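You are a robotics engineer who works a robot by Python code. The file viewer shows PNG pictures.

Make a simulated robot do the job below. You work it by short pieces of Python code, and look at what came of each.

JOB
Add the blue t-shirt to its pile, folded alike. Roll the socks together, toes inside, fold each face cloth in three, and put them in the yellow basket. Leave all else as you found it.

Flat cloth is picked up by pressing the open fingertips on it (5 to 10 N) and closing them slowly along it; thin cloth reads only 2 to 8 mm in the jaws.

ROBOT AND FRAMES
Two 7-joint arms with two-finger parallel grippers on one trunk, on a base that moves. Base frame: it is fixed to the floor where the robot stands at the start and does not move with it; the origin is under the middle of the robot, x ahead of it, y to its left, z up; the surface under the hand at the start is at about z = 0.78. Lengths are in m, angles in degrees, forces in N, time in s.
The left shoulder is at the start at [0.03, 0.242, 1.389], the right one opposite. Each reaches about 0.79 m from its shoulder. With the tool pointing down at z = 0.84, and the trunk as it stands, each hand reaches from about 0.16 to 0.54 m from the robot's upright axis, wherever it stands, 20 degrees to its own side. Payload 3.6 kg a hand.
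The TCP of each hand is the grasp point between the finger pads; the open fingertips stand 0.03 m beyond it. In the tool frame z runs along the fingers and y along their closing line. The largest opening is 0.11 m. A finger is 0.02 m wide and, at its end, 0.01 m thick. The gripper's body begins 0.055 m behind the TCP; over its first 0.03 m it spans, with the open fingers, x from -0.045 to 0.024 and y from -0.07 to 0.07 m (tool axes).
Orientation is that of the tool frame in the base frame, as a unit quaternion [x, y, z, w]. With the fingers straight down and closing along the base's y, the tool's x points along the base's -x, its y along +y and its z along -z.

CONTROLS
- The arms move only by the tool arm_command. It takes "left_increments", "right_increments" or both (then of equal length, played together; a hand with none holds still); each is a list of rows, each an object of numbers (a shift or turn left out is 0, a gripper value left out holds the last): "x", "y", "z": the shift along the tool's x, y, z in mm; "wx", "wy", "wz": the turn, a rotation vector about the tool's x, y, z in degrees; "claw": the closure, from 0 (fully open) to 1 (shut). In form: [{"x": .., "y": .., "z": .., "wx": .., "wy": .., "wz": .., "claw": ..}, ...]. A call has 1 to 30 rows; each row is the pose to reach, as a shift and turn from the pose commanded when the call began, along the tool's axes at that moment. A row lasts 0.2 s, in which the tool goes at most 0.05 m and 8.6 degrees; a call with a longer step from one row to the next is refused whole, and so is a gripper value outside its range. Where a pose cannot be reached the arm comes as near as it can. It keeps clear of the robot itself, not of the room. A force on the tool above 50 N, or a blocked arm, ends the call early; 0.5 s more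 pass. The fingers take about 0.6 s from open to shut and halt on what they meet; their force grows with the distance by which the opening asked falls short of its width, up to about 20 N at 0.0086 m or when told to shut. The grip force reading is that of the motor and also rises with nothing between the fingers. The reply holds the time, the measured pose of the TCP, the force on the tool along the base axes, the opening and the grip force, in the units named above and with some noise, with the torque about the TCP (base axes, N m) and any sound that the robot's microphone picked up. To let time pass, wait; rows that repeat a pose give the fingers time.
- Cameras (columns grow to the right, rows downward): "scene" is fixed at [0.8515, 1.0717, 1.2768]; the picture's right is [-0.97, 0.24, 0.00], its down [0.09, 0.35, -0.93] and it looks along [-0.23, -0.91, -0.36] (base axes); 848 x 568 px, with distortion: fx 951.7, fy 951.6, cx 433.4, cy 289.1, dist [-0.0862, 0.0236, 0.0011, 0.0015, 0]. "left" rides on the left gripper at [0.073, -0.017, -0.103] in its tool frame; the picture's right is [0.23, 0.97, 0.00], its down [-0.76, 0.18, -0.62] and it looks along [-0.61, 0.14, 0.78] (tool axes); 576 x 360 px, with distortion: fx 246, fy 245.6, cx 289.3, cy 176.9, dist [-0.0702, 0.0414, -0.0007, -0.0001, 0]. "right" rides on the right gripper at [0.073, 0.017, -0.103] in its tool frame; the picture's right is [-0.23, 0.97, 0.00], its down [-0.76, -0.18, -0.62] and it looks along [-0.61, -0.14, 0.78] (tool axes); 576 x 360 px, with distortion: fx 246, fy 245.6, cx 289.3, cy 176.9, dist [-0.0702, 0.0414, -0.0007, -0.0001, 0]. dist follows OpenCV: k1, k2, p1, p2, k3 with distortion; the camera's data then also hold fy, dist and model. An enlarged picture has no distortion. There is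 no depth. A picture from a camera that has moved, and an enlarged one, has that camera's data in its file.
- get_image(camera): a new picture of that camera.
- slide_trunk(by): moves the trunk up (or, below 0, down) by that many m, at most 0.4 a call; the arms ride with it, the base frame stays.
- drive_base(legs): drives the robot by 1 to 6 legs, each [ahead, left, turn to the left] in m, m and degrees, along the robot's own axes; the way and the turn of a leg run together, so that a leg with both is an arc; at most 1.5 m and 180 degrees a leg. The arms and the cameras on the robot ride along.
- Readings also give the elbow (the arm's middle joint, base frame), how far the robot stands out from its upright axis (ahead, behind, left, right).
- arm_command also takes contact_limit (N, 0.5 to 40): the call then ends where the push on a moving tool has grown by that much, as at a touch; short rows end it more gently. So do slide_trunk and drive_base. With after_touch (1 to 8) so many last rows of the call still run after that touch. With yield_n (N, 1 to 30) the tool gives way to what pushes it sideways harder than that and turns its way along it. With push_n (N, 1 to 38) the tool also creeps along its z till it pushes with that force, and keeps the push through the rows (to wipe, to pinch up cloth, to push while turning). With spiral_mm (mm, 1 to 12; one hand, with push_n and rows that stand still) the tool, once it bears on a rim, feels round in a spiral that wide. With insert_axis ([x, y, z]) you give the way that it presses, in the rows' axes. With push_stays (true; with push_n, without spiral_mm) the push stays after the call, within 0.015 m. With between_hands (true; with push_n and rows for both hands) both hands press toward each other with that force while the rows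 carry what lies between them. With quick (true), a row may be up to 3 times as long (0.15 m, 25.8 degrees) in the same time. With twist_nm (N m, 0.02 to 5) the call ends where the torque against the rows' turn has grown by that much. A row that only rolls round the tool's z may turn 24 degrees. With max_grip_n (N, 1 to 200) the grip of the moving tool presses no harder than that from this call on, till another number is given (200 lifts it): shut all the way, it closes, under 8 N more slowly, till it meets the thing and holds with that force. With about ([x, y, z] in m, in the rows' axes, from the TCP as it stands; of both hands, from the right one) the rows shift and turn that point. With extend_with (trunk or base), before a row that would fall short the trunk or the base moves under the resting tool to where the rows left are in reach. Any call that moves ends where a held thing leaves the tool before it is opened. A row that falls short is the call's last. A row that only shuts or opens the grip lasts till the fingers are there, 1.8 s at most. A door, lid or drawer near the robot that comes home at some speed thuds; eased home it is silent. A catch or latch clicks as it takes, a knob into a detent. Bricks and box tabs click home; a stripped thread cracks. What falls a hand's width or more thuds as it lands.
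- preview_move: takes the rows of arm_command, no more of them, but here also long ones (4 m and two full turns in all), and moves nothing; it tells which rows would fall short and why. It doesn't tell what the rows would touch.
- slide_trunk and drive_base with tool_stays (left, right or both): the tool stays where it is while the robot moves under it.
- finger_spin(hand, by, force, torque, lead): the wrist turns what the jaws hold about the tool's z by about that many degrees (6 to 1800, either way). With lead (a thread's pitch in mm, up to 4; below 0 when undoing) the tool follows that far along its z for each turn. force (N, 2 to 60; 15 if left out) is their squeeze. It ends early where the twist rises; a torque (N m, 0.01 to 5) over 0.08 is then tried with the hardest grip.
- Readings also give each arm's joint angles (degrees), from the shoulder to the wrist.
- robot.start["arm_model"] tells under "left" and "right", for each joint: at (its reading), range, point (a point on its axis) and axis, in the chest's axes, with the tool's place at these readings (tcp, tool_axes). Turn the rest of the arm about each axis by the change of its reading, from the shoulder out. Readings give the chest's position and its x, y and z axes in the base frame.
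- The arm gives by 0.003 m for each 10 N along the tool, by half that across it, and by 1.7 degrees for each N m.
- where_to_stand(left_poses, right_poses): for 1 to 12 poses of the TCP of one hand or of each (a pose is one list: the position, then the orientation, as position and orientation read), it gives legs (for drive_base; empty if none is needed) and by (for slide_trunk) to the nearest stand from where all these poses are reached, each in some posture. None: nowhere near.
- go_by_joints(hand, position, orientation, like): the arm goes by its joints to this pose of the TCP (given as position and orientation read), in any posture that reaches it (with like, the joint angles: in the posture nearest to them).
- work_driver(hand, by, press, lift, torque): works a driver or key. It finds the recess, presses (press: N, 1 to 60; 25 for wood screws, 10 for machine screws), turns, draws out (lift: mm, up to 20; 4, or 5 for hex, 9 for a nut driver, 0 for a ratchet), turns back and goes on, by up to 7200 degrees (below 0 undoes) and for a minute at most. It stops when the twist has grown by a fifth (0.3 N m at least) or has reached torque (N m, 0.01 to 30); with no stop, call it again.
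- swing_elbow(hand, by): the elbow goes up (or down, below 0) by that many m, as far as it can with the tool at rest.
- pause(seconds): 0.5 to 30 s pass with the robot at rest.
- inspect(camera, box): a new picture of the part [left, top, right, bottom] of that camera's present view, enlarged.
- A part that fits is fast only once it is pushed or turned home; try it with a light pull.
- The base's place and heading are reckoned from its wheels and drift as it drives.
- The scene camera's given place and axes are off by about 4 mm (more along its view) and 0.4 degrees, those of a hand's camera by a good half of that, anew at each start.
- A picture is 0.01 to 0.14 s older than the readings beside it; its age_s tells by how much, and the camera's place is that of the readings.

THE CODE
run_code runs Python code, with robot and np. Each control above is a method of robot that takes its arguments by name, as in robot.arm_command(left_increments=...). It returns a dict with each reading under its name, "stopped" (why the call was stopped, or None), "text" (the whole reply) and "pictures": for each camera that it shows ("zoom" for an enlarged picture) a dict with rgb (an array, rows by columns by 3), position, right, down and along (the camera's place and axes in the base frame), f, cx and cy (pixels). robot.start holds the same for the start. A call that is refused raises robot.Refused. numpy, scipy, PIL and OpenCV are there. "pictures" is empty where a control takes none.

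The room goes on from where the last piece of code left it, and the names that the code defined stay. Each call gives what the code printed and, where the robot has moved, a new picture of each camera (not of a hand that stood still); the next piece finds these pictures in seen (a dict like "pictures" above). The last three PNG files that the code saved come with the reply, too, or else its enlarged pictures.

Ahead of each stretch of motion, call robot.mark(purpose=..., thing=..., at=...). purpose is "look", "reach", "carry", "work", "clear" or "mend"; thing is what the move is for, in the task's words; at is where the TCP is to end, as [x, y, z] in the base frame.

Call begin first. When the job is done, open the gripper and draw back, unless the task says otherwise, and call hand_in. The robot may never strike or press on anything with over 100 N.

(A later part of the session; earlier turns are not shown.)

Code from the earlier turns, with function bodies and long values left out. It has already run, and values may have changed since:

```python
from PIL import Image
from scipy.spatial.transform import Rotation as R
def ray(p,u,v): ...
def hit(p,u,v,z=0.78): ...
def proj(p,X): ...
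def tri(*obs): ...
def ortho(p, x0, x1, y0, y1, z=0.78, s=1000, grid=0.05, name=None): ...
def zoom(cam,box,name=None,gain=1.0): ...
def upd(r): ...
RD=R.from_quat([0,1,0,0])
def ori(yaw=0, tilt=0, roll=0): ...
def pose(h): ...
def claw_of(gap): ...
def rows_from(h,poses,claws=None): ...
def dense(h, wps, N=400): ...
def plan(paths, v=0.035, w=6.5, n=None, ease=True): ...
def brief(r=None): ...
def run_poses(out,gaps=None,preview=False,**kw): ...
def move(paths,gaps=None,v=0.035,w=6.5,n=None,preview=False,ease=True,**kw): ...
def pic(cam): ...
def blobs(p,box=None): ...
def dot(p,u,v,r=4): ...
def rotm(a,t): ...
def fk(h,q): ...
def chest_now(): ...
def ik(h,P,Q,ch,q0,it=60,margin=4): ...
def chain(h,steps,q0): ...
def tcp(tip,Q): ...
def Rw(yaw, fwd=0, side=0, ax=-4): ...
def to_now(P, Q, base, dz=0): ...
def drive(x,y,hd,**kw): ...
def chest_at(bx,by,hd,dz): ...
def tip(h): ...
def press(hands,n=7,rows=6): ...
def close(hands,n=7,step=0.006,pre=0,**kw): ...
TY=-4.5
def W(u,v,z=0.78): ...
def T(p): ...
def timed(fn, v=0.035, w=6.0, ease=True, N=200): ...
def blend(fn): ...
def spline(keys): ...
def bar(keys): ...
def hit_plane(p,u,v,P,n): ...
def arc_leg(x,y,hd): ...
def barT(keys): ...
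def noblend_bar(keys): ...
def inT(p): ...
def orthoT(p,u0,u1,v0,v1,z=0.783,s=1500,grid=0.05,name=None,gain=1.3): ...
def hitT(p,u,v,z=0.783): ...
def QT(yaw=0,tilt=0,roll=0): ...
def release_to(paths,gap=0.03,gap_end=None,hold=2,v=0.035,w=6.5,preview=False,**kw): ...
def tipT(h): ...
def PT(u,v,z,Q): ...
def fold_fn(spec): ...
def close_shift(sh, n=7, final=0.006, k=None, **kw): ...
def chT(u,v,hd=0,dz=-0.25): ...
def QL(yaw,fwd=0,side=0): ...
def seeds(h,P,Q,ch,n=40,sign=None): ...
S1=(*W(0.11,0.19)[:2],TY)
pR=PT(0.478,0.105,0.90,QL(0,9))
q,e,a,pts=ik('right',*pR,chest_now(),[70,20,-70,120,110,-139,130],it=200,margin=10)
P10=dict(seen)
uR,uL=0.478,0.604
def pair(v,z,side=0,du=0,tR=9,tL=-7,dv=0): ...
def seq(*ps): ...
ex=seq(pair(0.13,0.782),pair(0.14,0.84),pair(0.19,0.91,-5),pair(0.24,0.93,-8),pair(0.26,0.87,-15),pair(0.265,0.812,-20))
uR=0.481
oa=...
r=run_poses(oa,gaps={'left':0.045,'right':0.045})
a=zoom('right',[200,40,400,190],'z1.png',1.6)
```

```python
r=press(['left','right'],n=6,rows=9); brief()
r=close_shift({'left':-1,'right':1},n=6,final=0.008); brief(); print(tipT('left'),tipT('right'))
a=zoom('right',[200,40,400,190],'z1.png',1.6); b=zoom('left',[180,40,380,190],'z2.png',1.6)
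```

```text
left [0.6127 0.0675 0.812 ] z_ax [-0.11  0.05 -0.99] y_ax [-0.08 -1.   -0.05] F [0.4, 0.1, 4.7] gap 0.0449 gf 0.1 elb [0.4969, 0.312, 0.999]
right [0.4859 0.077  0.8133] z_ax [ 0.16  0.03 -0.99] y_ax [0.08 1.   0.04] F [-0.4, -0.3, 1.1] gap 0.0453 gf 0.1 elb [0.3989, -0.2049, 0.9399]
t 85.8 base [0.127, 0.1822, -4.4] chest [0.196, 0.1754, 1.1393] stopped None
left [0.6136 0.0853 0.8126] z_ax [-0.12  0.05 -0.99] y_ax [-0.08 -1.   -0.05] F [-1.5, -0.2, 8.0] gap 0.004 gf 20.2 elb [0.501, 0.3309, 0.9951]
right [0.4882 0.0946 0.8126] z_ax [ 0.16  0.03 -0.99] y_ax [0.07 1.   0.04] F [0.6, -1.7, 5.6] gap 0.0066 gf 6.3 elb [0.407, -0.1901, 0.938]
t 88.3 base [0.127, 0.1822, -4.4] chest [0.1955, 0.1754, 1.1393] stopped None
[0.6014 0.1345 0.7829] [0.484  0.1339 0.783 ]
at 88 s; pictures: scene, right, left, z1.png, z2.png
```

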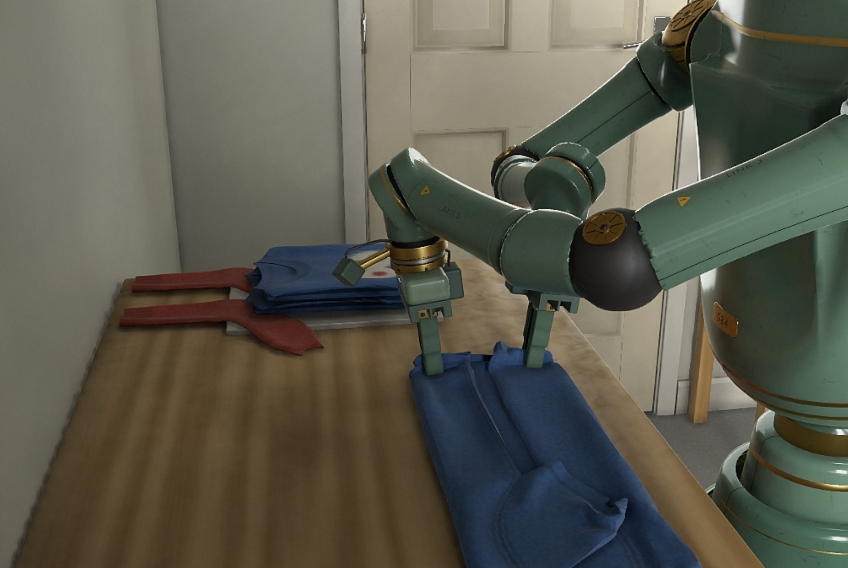

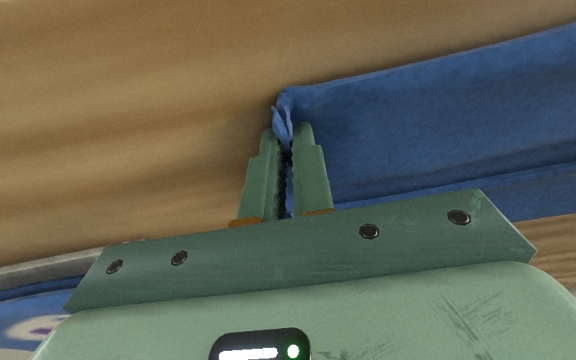

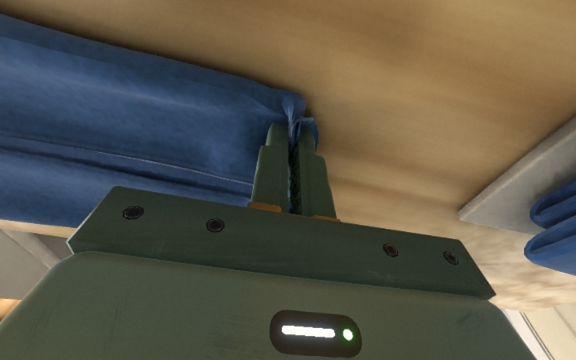

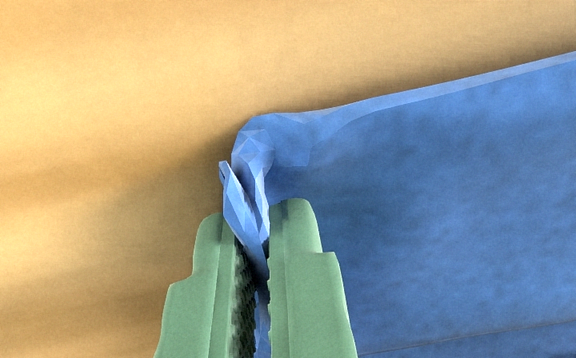

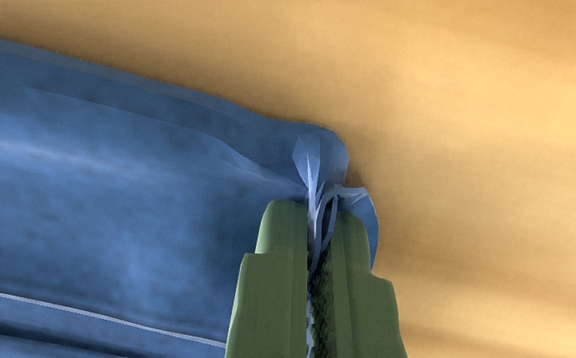

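```python
uR,uL=0.483,0.603
def pair_fn(keys):
    f=spline(keys)
    return blend(lambda s:pair(*f(s)))
o=timed(pair_fn([[0.134,0.783,2.5],[0.15,0.85,0],[0.205,0.905,-5]]),v=0.028)
r=run_poses(o,preview=True)
if 'every row' in r['text']:
    robot.mark(purpose='work',thing='blue t-shirt',at=[float(a) for a in pair(0.553,0.812,-20)['left'][0]])
    r=run_poses(o); brief()
    a=zoom('scene',[380,200,680,480],'z1.png',1.6)
```

```text
8 rows; every row is in reach
left [0.6211 0.1605 0.9321] z_ax [-0.13 -0.08 -0.99] y_ax [-0.07 -0.99  0.08] F [-0.5, 0.2, -0.1] gap 0.0037 gf 20.4 elb [0.534, 0.4321, 1.0469]
right [0.4933 0.1709 0.9322] z_ax [ 0.15 -0.1  -0.98] y_ax [ 0.09  0.99 -0.09] F [0.2, -0.2, -0.8] gap 0.0063 gf 5.9 elb [0.507, -0.096, 1.0959]
t 90.4 base [0.127, 0.1822, -4.4] chest [0.1967, 0.1754, 1.1383] stopped None
at 90 s; pictures: scene, right, left, z1.png
```

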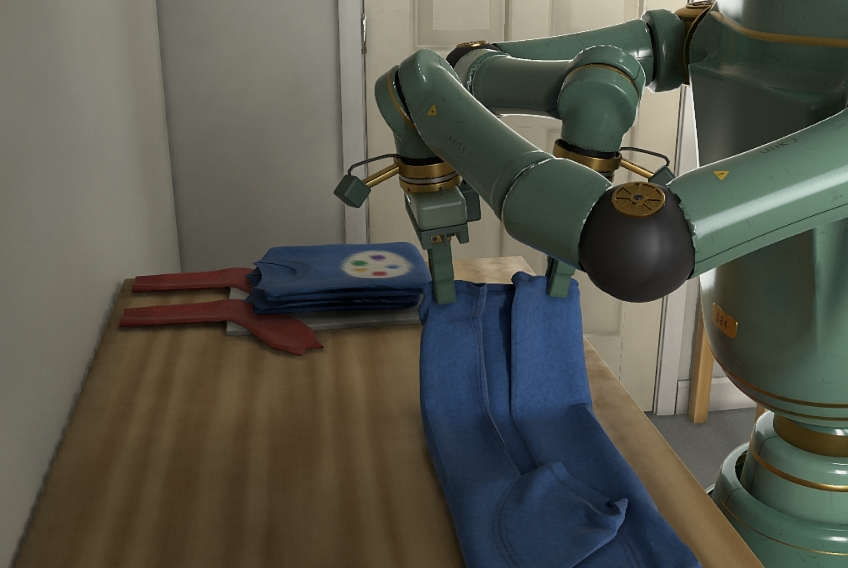

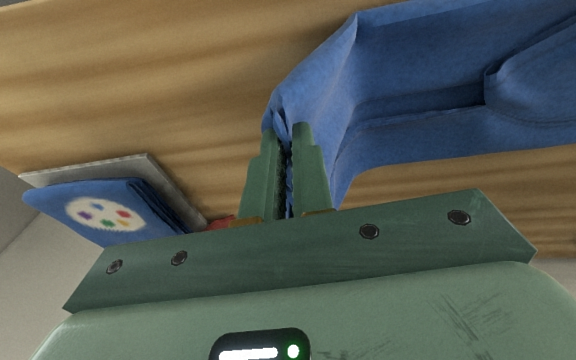

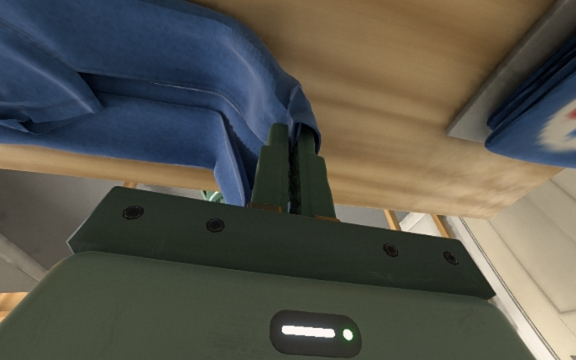

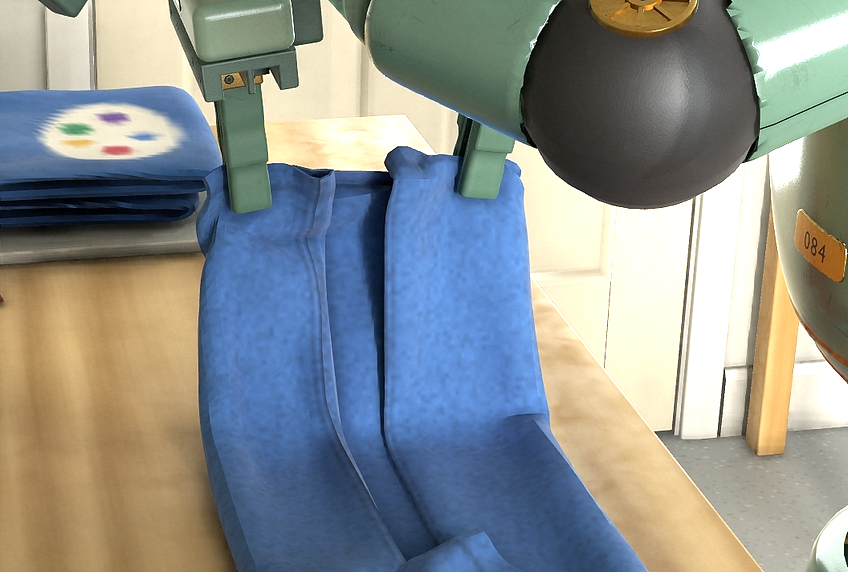

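```python
S2=(*W(0.11,0.472)[:2],TY)
r=upd(robot.drive_base(legs=[arc_leg(*S2)])); brief(); print(tipT('left'),tipT('right'))
P11={k:pic(k) for k in('left','right','scene')}
Image.fromarray(P11['scene']['rgb']).save('z1.png')
orthoT(P11['left'],0.40,0.72,0.25,0.7,name='o2.png',grid=0.025,s=1800,z=0.785)
orthoT(P11['right'],0.40,0.72,0.25,0.7,name='o1.png',grid=0.025,s=1800,z=0.785)
t0=tipT('right')
o=timed(pair_fn([[t0[1],t0[2],-5],[0.53,0.865,-14],[0.553,0.814,-20]]),v=0.022)
r=run_poses(o,preview=True)
```

```text
left [0.6411 0.4386 0.932 ] z_ax [-0.13 -0.08 -0.99] y_ax [-0.07 -0.99  0.09] F [-0.3, -0.2, -0.1] gap 0.0037 gf 19.8 elb [0.555, 0.7111, 1.0458]
right [0.5133 0.4487 0.9321] z_ax [ 0.15 -0.1  -0.98] y_ax [ 0.09  0.99 -0.09] F [0.7, -0.4, -0.4] gap 0.0063 gf 6.0 elb [0.5259, 0.1831, 1.0962]
t 92.6 base [0.1489, 0.4595, -4.2] chest [0.2165, 0.4545, 1.1384] stopped None
[0.601  0.4849 0.9023] [0.4811 0.485  0.9026]
8 rows; every row is in reach
at 93 s; pictures: scene, right, left, z1.png, o2.png, o1.png
```

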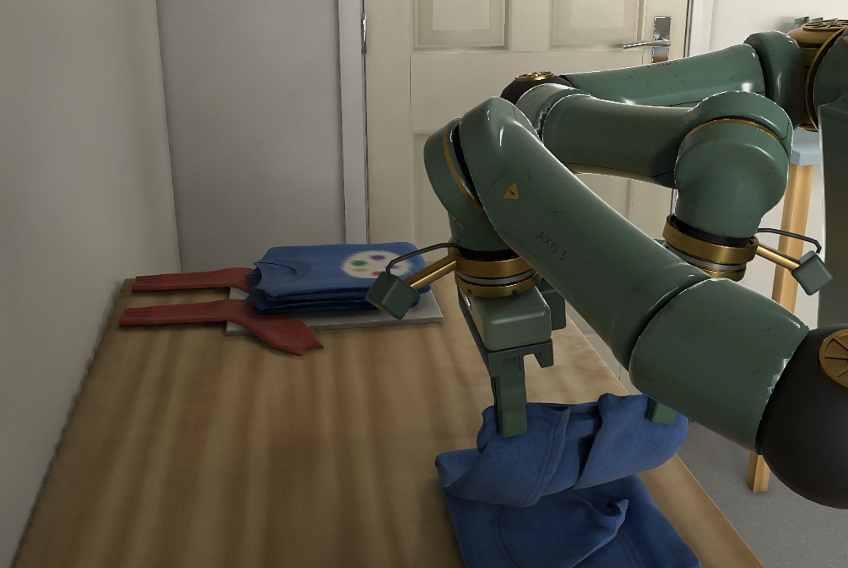

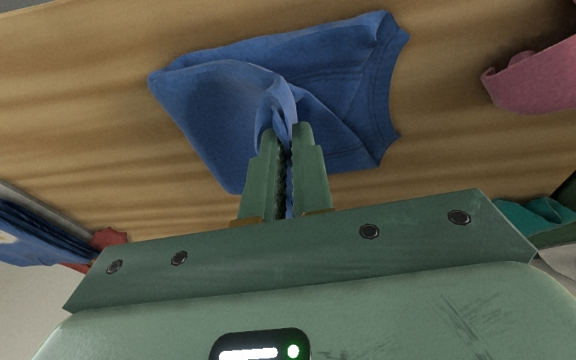

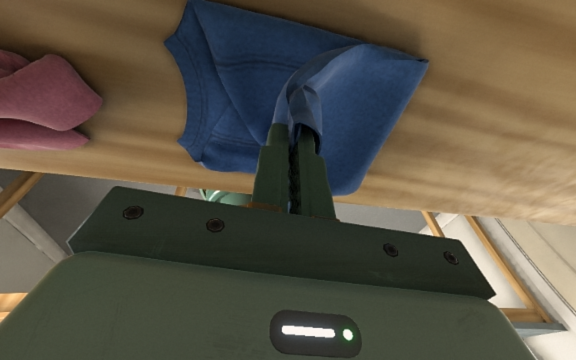

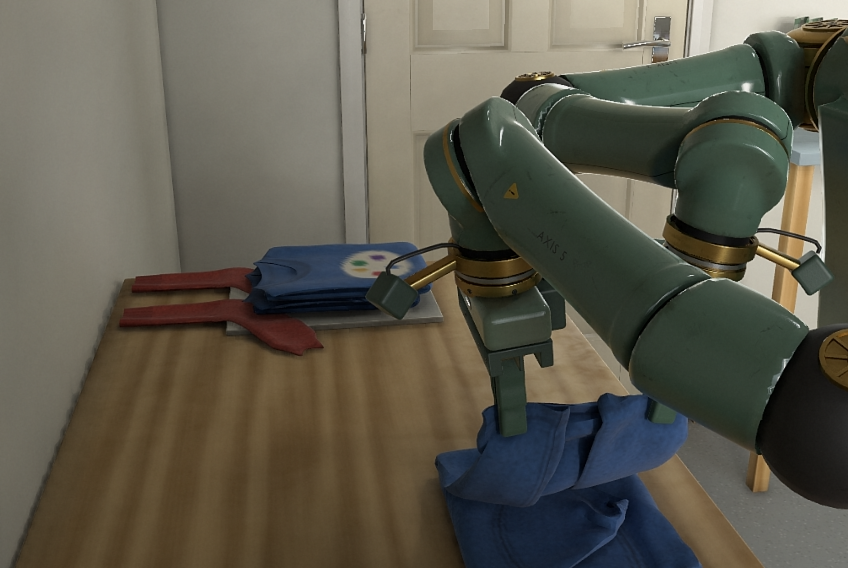

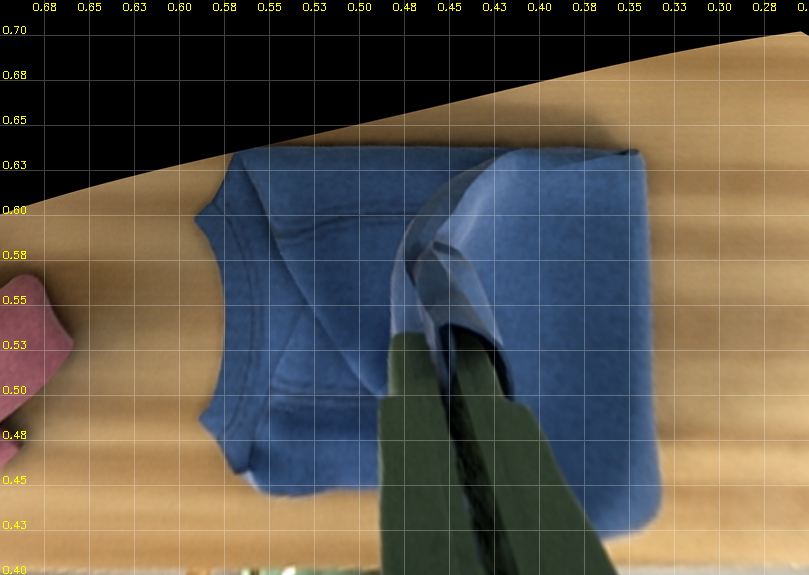

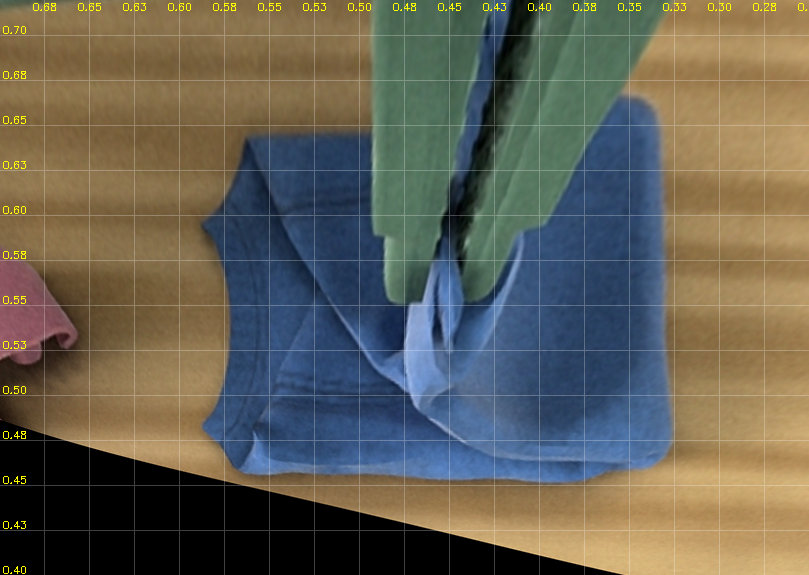

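```python
o=timed(pair_fn([[t0[1],t0[2],-5],[0.527,0.865,-14],[0.549,0.812,-22]]),v=0.022)
r=run_poses(o); brief(); print(tipT('left'),tipT('right'))
P12={k:pic(k) for k in('left','right','scene')}
orthoT(P12['left'],0.40,0.72,0.25,0.7,name='o2.png',grid=0.025,s=1800,z=0.795)
orthoT(P12['right'],0.40,0.72,0.25,0.7,name='o1.png',grid=0.025,s=1800,z=0.795)
```

```text
left [0.6483 0.5114 0.8395] z_ax [-0.14 -0.37 -0.92] y_ax [-0.03 -0.93  0.37] F [-0.3, 0.1, 0.0] gap 0.0037 gf 20.2 elb [0.4841, 0.788, 0.9439]
right [0.5211 0.5208 0.8398] z_ax [ 0.12 -0.38 -0.92] y_ax [ 0.13  0.92 -0.37] F [0.5, -0.2, 0.2] gap 0.005 gf 20.4 elb [0.5049, 0.309, 1.063]
t 95.1 base [0.1489, 0.4592, -4.2] chest [0.2161, 0.4545, 1.1393] stopped None
[0.603  0.5494 0.8119] [0.483  0.5489 0.8123]
at 95 s; pictures: scene, right, left, o2.png, o1.png
```

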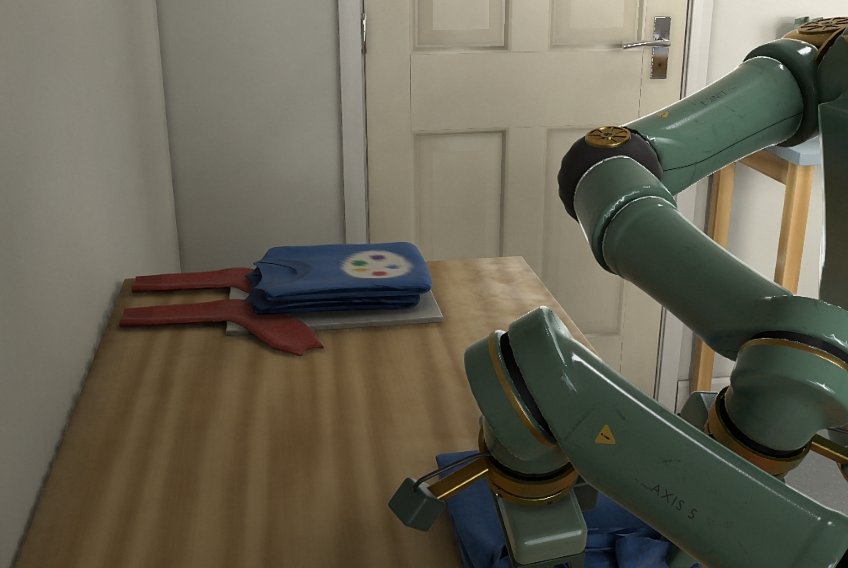

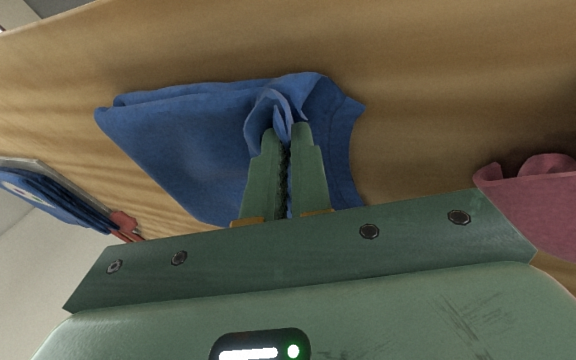

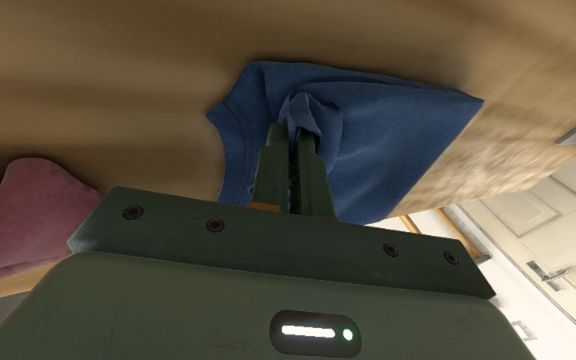

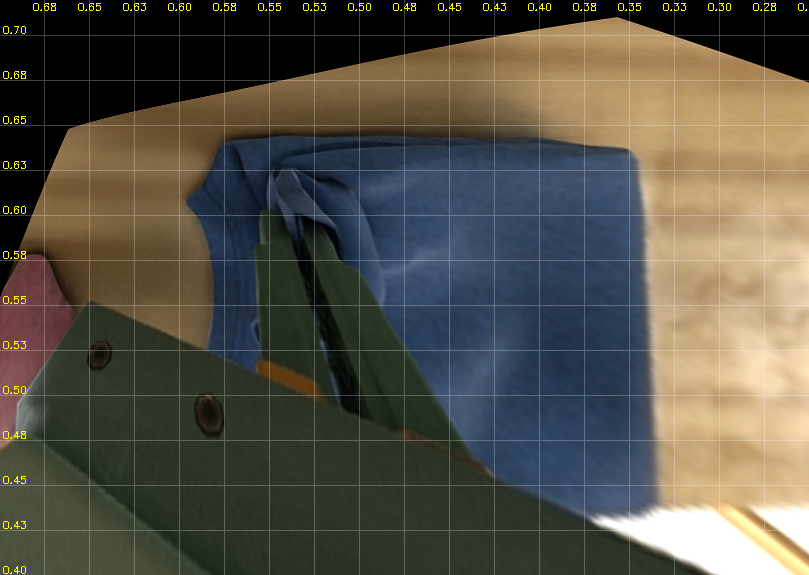

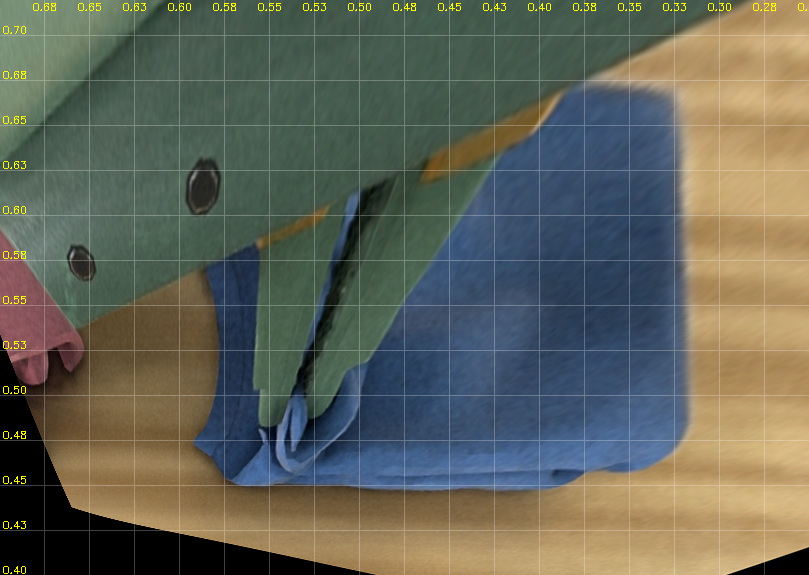

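```python
paths=seq(pair(0.570,0.826,-22),pair(0.572,0.875,-14),pair(0.39,0.905,2))
r=release_to(paths,preview=True)
o=plan(paths); ex=seq(pair(0.36,0.85,3),pair(0.355,0.783,3),pair(0.38,0.783,3))
r2=run_poses({h:o[h]+ex[h] for h in o},preview=True)
if 'every row' in r['text']:
    robot.mark(purpose='clear',thing='blue t-shirt',at=[float(a) for a in paths['left'][-1][0]])
    r=release_to(paths,gap=0.024,gap_end=0.055); brief()
    P13={k:pic(k) for k in('left','right','scene')}
    orthoT(P13['left'],0.40,0.72,0.25,0.7,name='o2.png',grid=0.025,s=1800,z=0.80)
    orthoT(P13['right'],0.40,0.72,0.25,0.7,name='o1.png',grid=0.025,s=1800,z=0.80)
```

```text
12 rows; every row is in reach
13 rows; every row is in reach
left [0.6352 0.3395 0.9347] z_ax [-0.12  0.05 -0.99] y_ax [-0.08 -1.   -0.03] F [-0.2, 0.0, 0.3] gap 0.055 gf 0.0 elb [0.5447, 0.5928, 1.0769]
right [0.5061 0.3509 0.9343] z_ax [ 0.16  0.03 -0.99] y_ax [0.08 1.   0.04] F [0.0, -0.1, -0.3] gap 0.055 gf 0.1 elb [0.482, 0.062, 1.0649]
t 98.4 base [0.1489, 0.4592, -4.2] chest [0.2162, 0.4545, 1.1392] stopped None
at 98 s; pictures: scene, right, left, o2.png, o1.png
```

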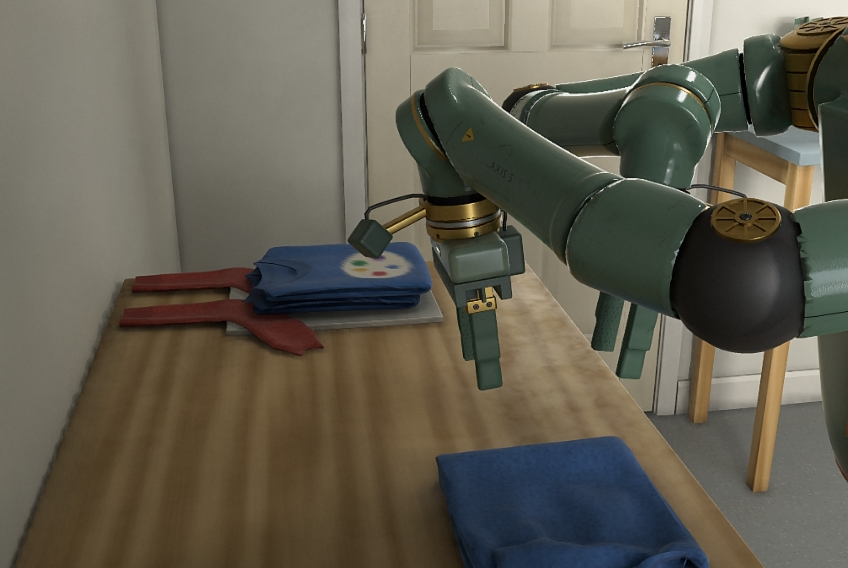

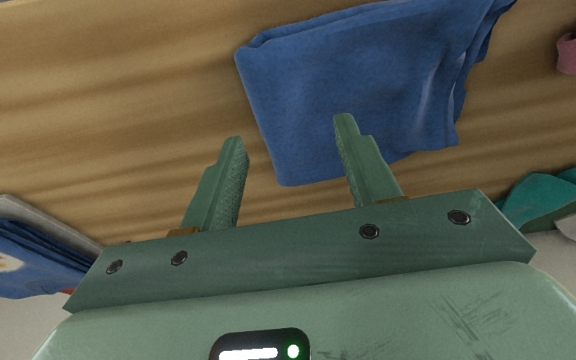

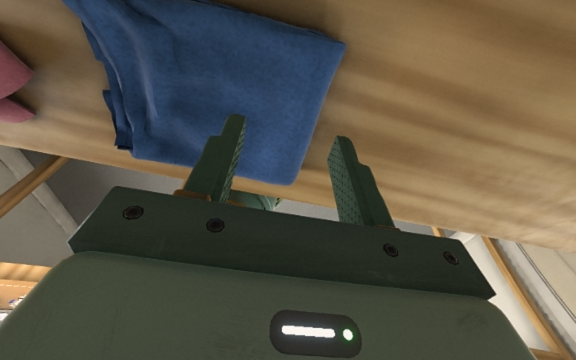

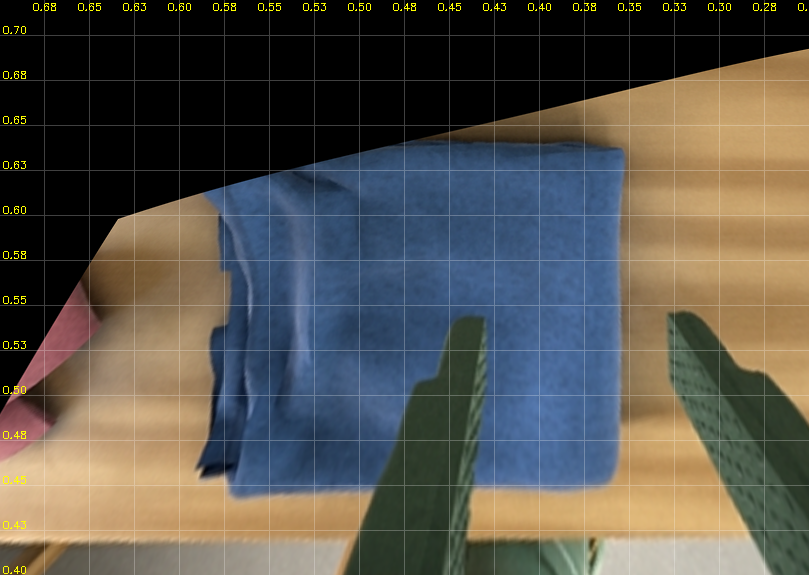

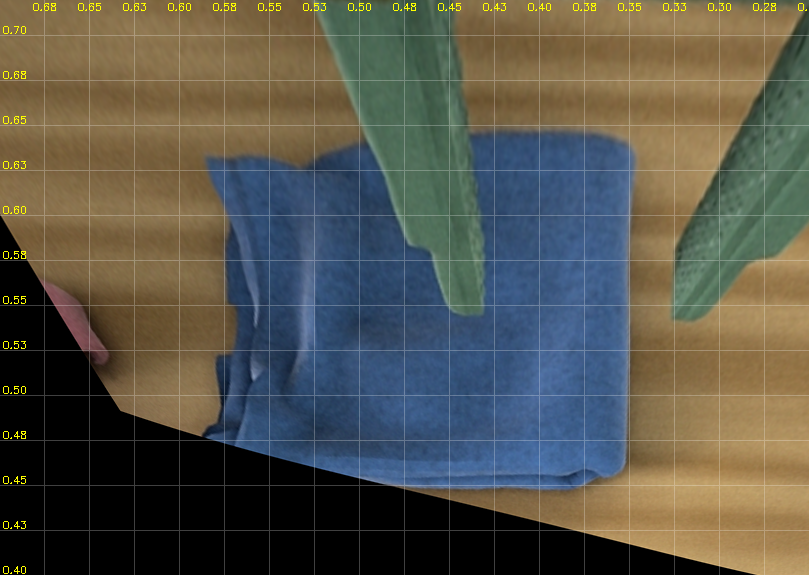

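```python
uR,uL=0.481,0.608
oa=plan(seq(pair(0.370,0.85,4),pair(0.3685,0.806,4)),v=0.025)
robot.mark(purpose='reach',thing='blue t-shirt',at=[float(a) for a in oa['left'][-1][0]])
r=run_poses(oa,gaps={'left':0.046,'right':0.046}); brief()
a=zoom('right',[200,40,400,190],'z1.png',1.6); b=zoom('left',[180,40,380,190],'z2.png',1.6)
```

```text
left [0.6385 0.3172 0.835 ] z_ax [-0.11  0.08 -0.99] y_ax [-0.09 -0.99 -0.07] F [0.1, 0.2, 0.1] gap 0.046 gf 0.1 elb [0.5141, 0.552, 1.032]
right [0.5045 0.3272 0.8354] z_ax [ 0.16  0.06 -0.99] y_ax [0.07 1.   0.07] F [0.1, -0.5, -0.1] gap 0.045 gf 0.0 elb [0.421, 0.035, 0.9769]
t 100.6 base [0.1489, 0.4592, -4.2] chest [0.2162, 0.4543, 1.1389] stopped None
at 101 s; pictures: scene, right, left, z1.png, z2.png
```

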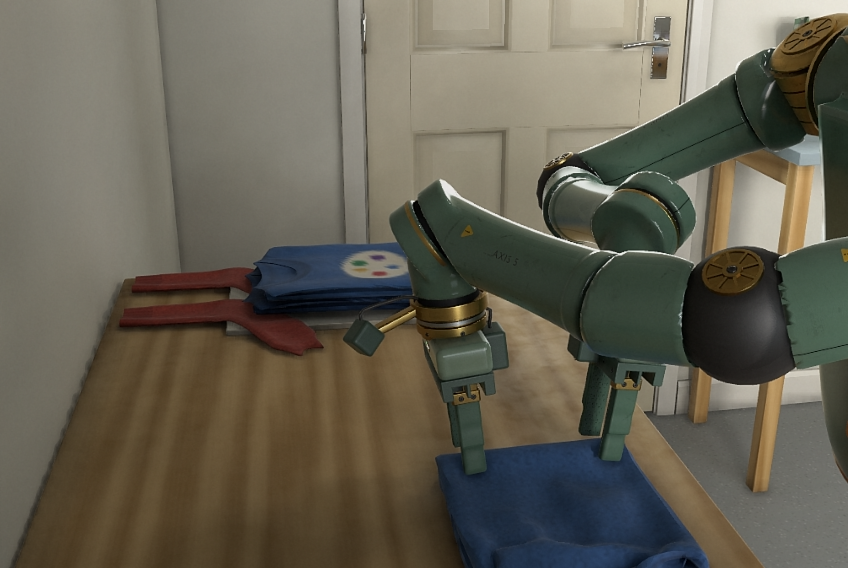

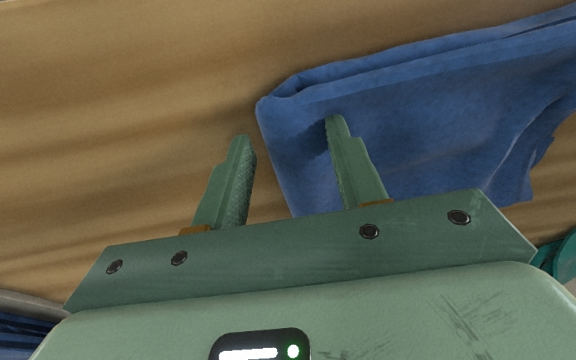

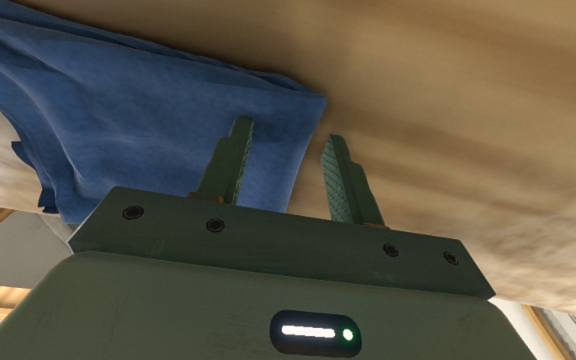

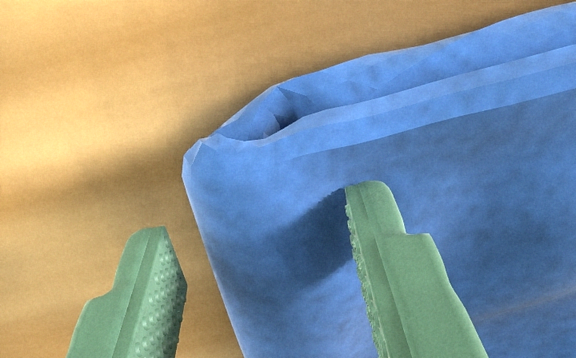

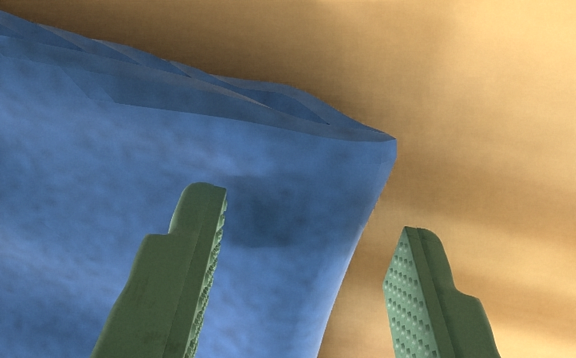

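```python
r=press(['left','right'],n=7,rows=12); brief()
r=close_shift({'left':-1,'right':1},n=7,final=0.011); brief(); print(tipT('left'),tipT('right'))
a=zoom('right',[200,40,400,190],'z1.png',1.6); b=zoom('left',[180,40,380,190],'z2.png',1.6)
```

```text
left [0.6357 0.3193 0.8154] z_ax [-0.11  0.08 -0.99] y_ax [-0.09 -0.99 -0.07] F [1.3, -0.5, 5.8] gap 0.046 gf 0.0 elb [0.51, 0.5529, 1.022]
right [0.5066 0.3283 0.8151] z_ax [ 0.16  0.06 -0.99] y_ax [0.06 1.   0.07] F [-0.6, -0.5, 4.6] gap 0.0449 gf 0.0 elb [0.412, 0.0369, 0.9642]
t 103.8 base [0.1489, 0.4591, -4.2] chest [0.2156, 0.4544, 1.139] stopped None
left [0.6368 0.3359 0.8159] z_ax [-0.12  0.08 -0.99] y_ax [-0.09 -0.99 -0.07] F [0.1, -1.6, 7.5] gap 0.0089 gf 16.1 elb [0.517, 0.573, 1.015]
right [0.5099 0.3457 0.8167] z_ax [ 0.16  0.06 -0.99] y_ax [0.07 1.   0.07] F [1.9, -1.2, 8.3] gap 0.0083 gf 19.2 elb [0.4251, 0.054, 0.9632]
t 106.6 base [0.1489, 0.4592, -4.2] chest [0.2156, 0.4546, 1.139] stopped None
[0.6048 0.387  0.7862] [0.4859 0.3867 0.7871]
at 107 s; pictures: scene, right, left, z1.png, z2.png
```

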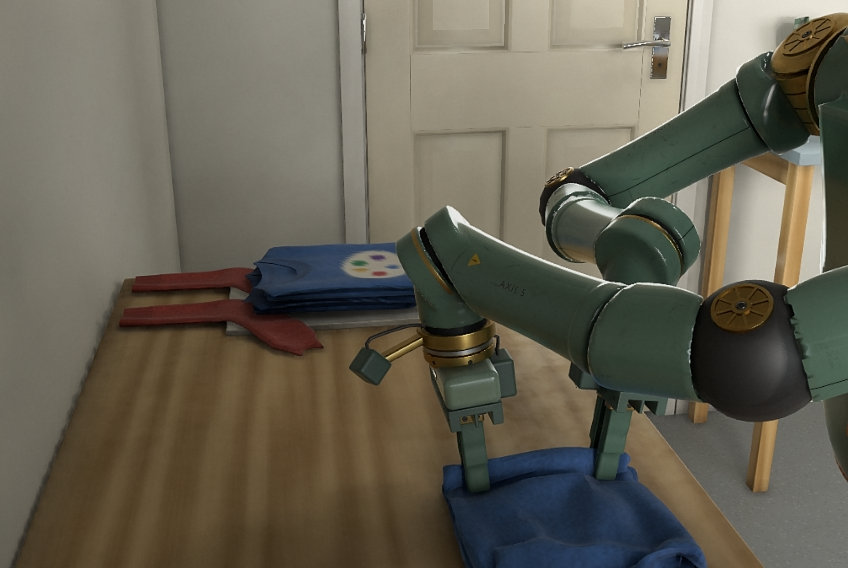

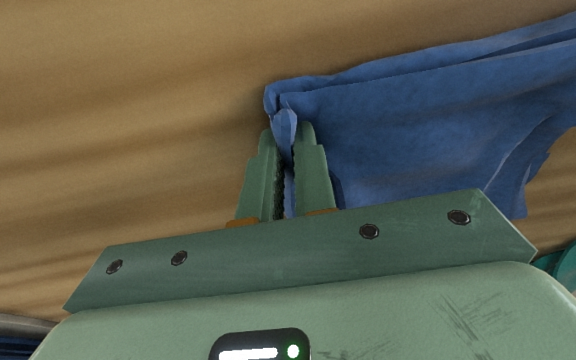

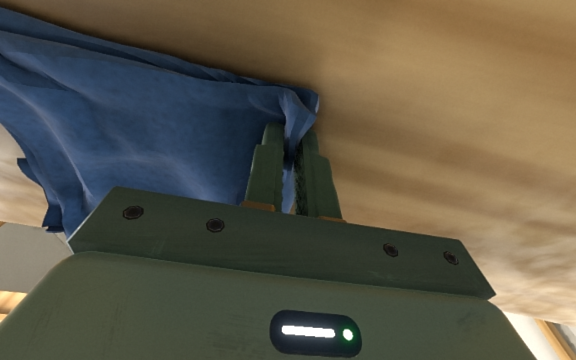

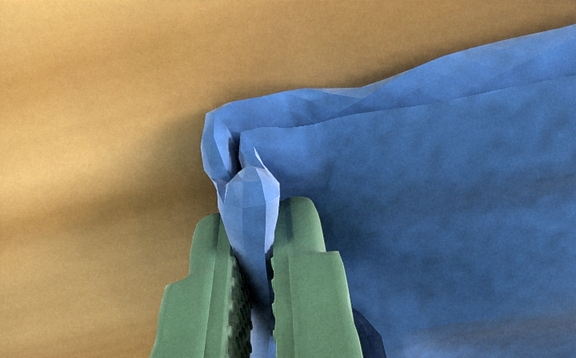

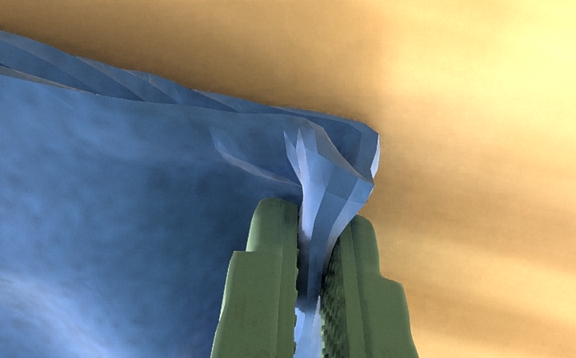

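```python
def pair2(cu,cv,z,psi,side,D,tR=9,tL=-7):
    Z=R.from_euler('z',TY+psi,degrees=True); e=R.from_euler('z',psi,degrees=True).apply([1,0,0]); o={}
    for h,sg,t,y0 in(('right',-1,tR,0),('left',1,tL,-180)):
        Q=Z*R.from_euler('x',side,degrees=True)*R.from_euler('y',-t,degrees=True)*R.from_euler('z',y0,degrees=True)*RD
        o[h]=PT(cu+sg*e[0]*D/2,cv+sg*e[1]*D/2,z,Q)
    return o
def p2fn(keys,bl=True):
    f=spline(keys); g=lambda s:pair2(*f(s))
    return blend(g) if bl else g
D4=0.122
o=timed(p2fn([[0.545,0.387,0.787,0,4,0.119],[0.55,0.41,0.92,0,0,D4],[0.585,0.45,1.04,28,-8,D4],[0.67,0.472,1.085,90,-30,D4]]),v=0.03,w=6.5)
ex=timed(p2fn([[0.67,0.472,1.085,90,-30,D4],[0.79,0.472,1.04,90,-40,D4],[0.595,0.472,0.85,90,-38,D4]],False),v=0.045)
r=run_poses(o,preview=True); r=run_poses({h:o[h]+ex[h] for h in o},preview=True)
```

```text
23 rows; every row is in reach
35 rows; every row is in reach
at 107 s; pictures: scene
```

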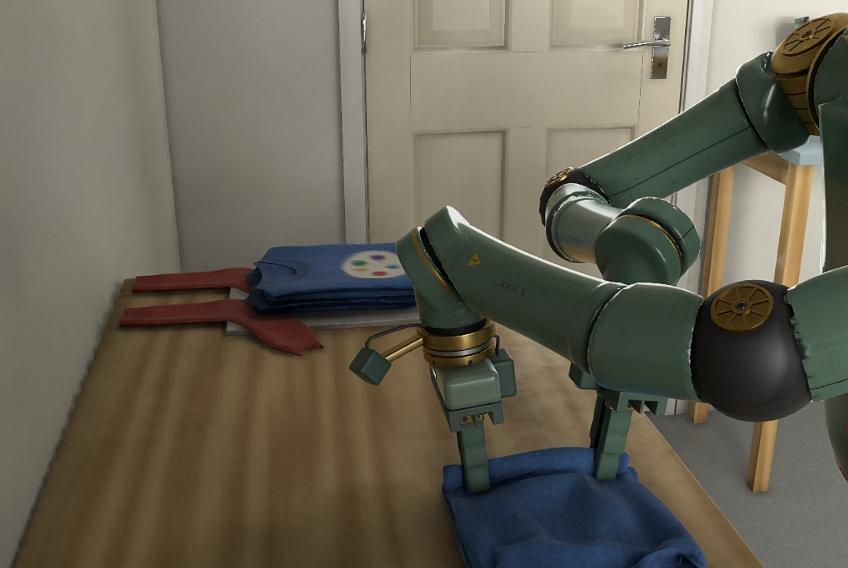

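```python
robot.mark(purpose='carry',thing='blue t-shirt',at=[float(a) for a in W(0.58,-0.136,0.875)])
r=run_poses(o); brief()
```

```text
left [0.6951 0.485  1.1079] z_ax [ 0.49 -0.16 -0.86] y_ax [ 0.86 -0.06  0.5 ] F [-0.4, -0.7, 0.0] gap 0.0076 gf 14.2 elb [0.548, 0.7878, 1.1889]
right [0.6849 0.3538 1.1073] z_ax [ 0.5   0.11 -0.86] y_ax [-0.86  0.07 -0.5 ] F [0.8, 0.6, -0.4] gap 0.0076 gf 18.7 elb [0.5101, 0.1058, 1.1069]
t 111.6 base [0.1489, 0.4592, -4.2] chest [0.2168, 0.4548, 1.1383] stopped None
at 112 s; pictures: scene, right, left
```

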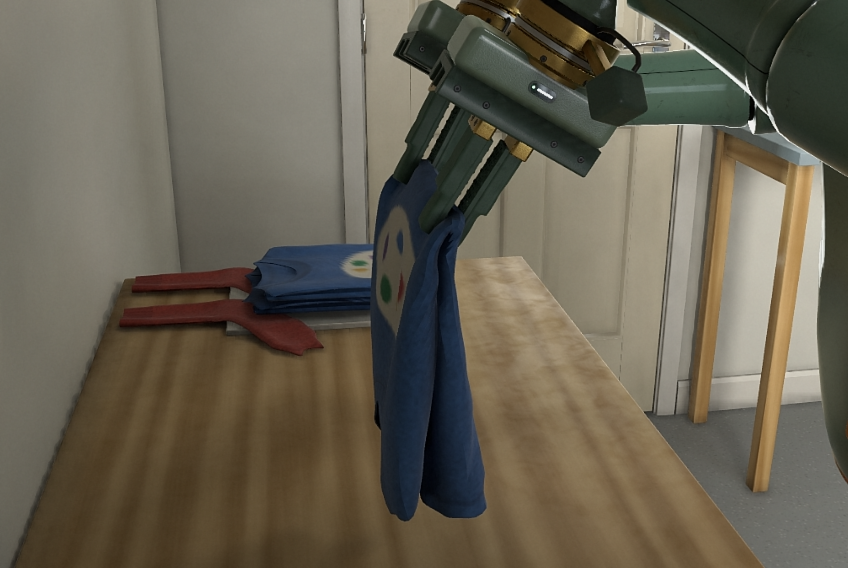

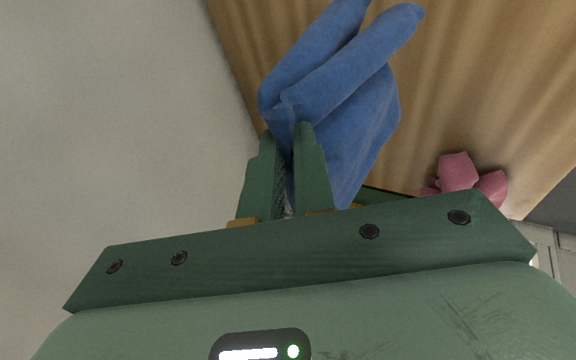

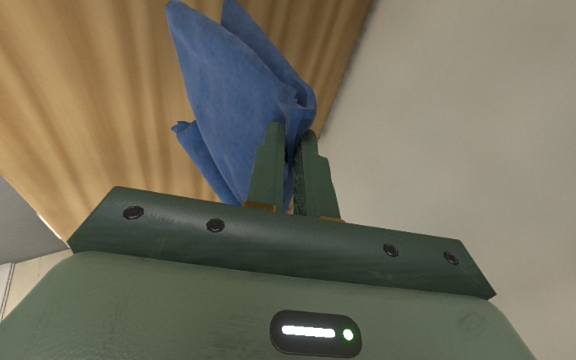

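```python
S3=(*W(0.115,-0.136)[:2],TY)
r=upd(robot.drive_base(legs=[arc_leg(*S3)])); brief(); print(tipT('left'),tipT('right'))
P14={k:pic(k) for k in('left','right','scene')}
orthoT(P14['left'],0.50,0.9,-0.32,0.05,name='o2.png',grid=0.025,s=1800,z=0.823)
orthoT(P14['right'],0.50,0.9,-0.32,0.05,name='o1.png',grid=0.025,s=1800,z=0.823)
z14=zoom('scene',[200,20,560,350],'z1.png',1.5)
```

```text
left [ 0.6465 -0.1193  1.1079] z_ax [ 0.49 -0.16 -0.86] y_ax [ 0.86 -0.07  0.5 ] F [-0.6, -0.4, -0.1] gap 0.0076 gf 13.6 elb [0.5009, 0.1838, 1.1889]
right [ 0.6359 -0.2505  1.1072] z_ax [ 0.5   0.11 -0.86] y_ax [-0.86  0.07 -0.5 ] F [0.9, 0.6, -0.2] gap 0.0076 gf 18.7 elb [0.4609, -0.4971, 1.1072]
t 115.9 base [0.0973, -0.1429, -4.6] chest [0.1683, -0.1487, 1.1381] stopped None
[ 0.6688 -0.0719  1.0822] [ 0.6684 -0.1953  1.0815]
at 117 s; pictures: scene, right, left, o2.png, o1.png, z1.png
```

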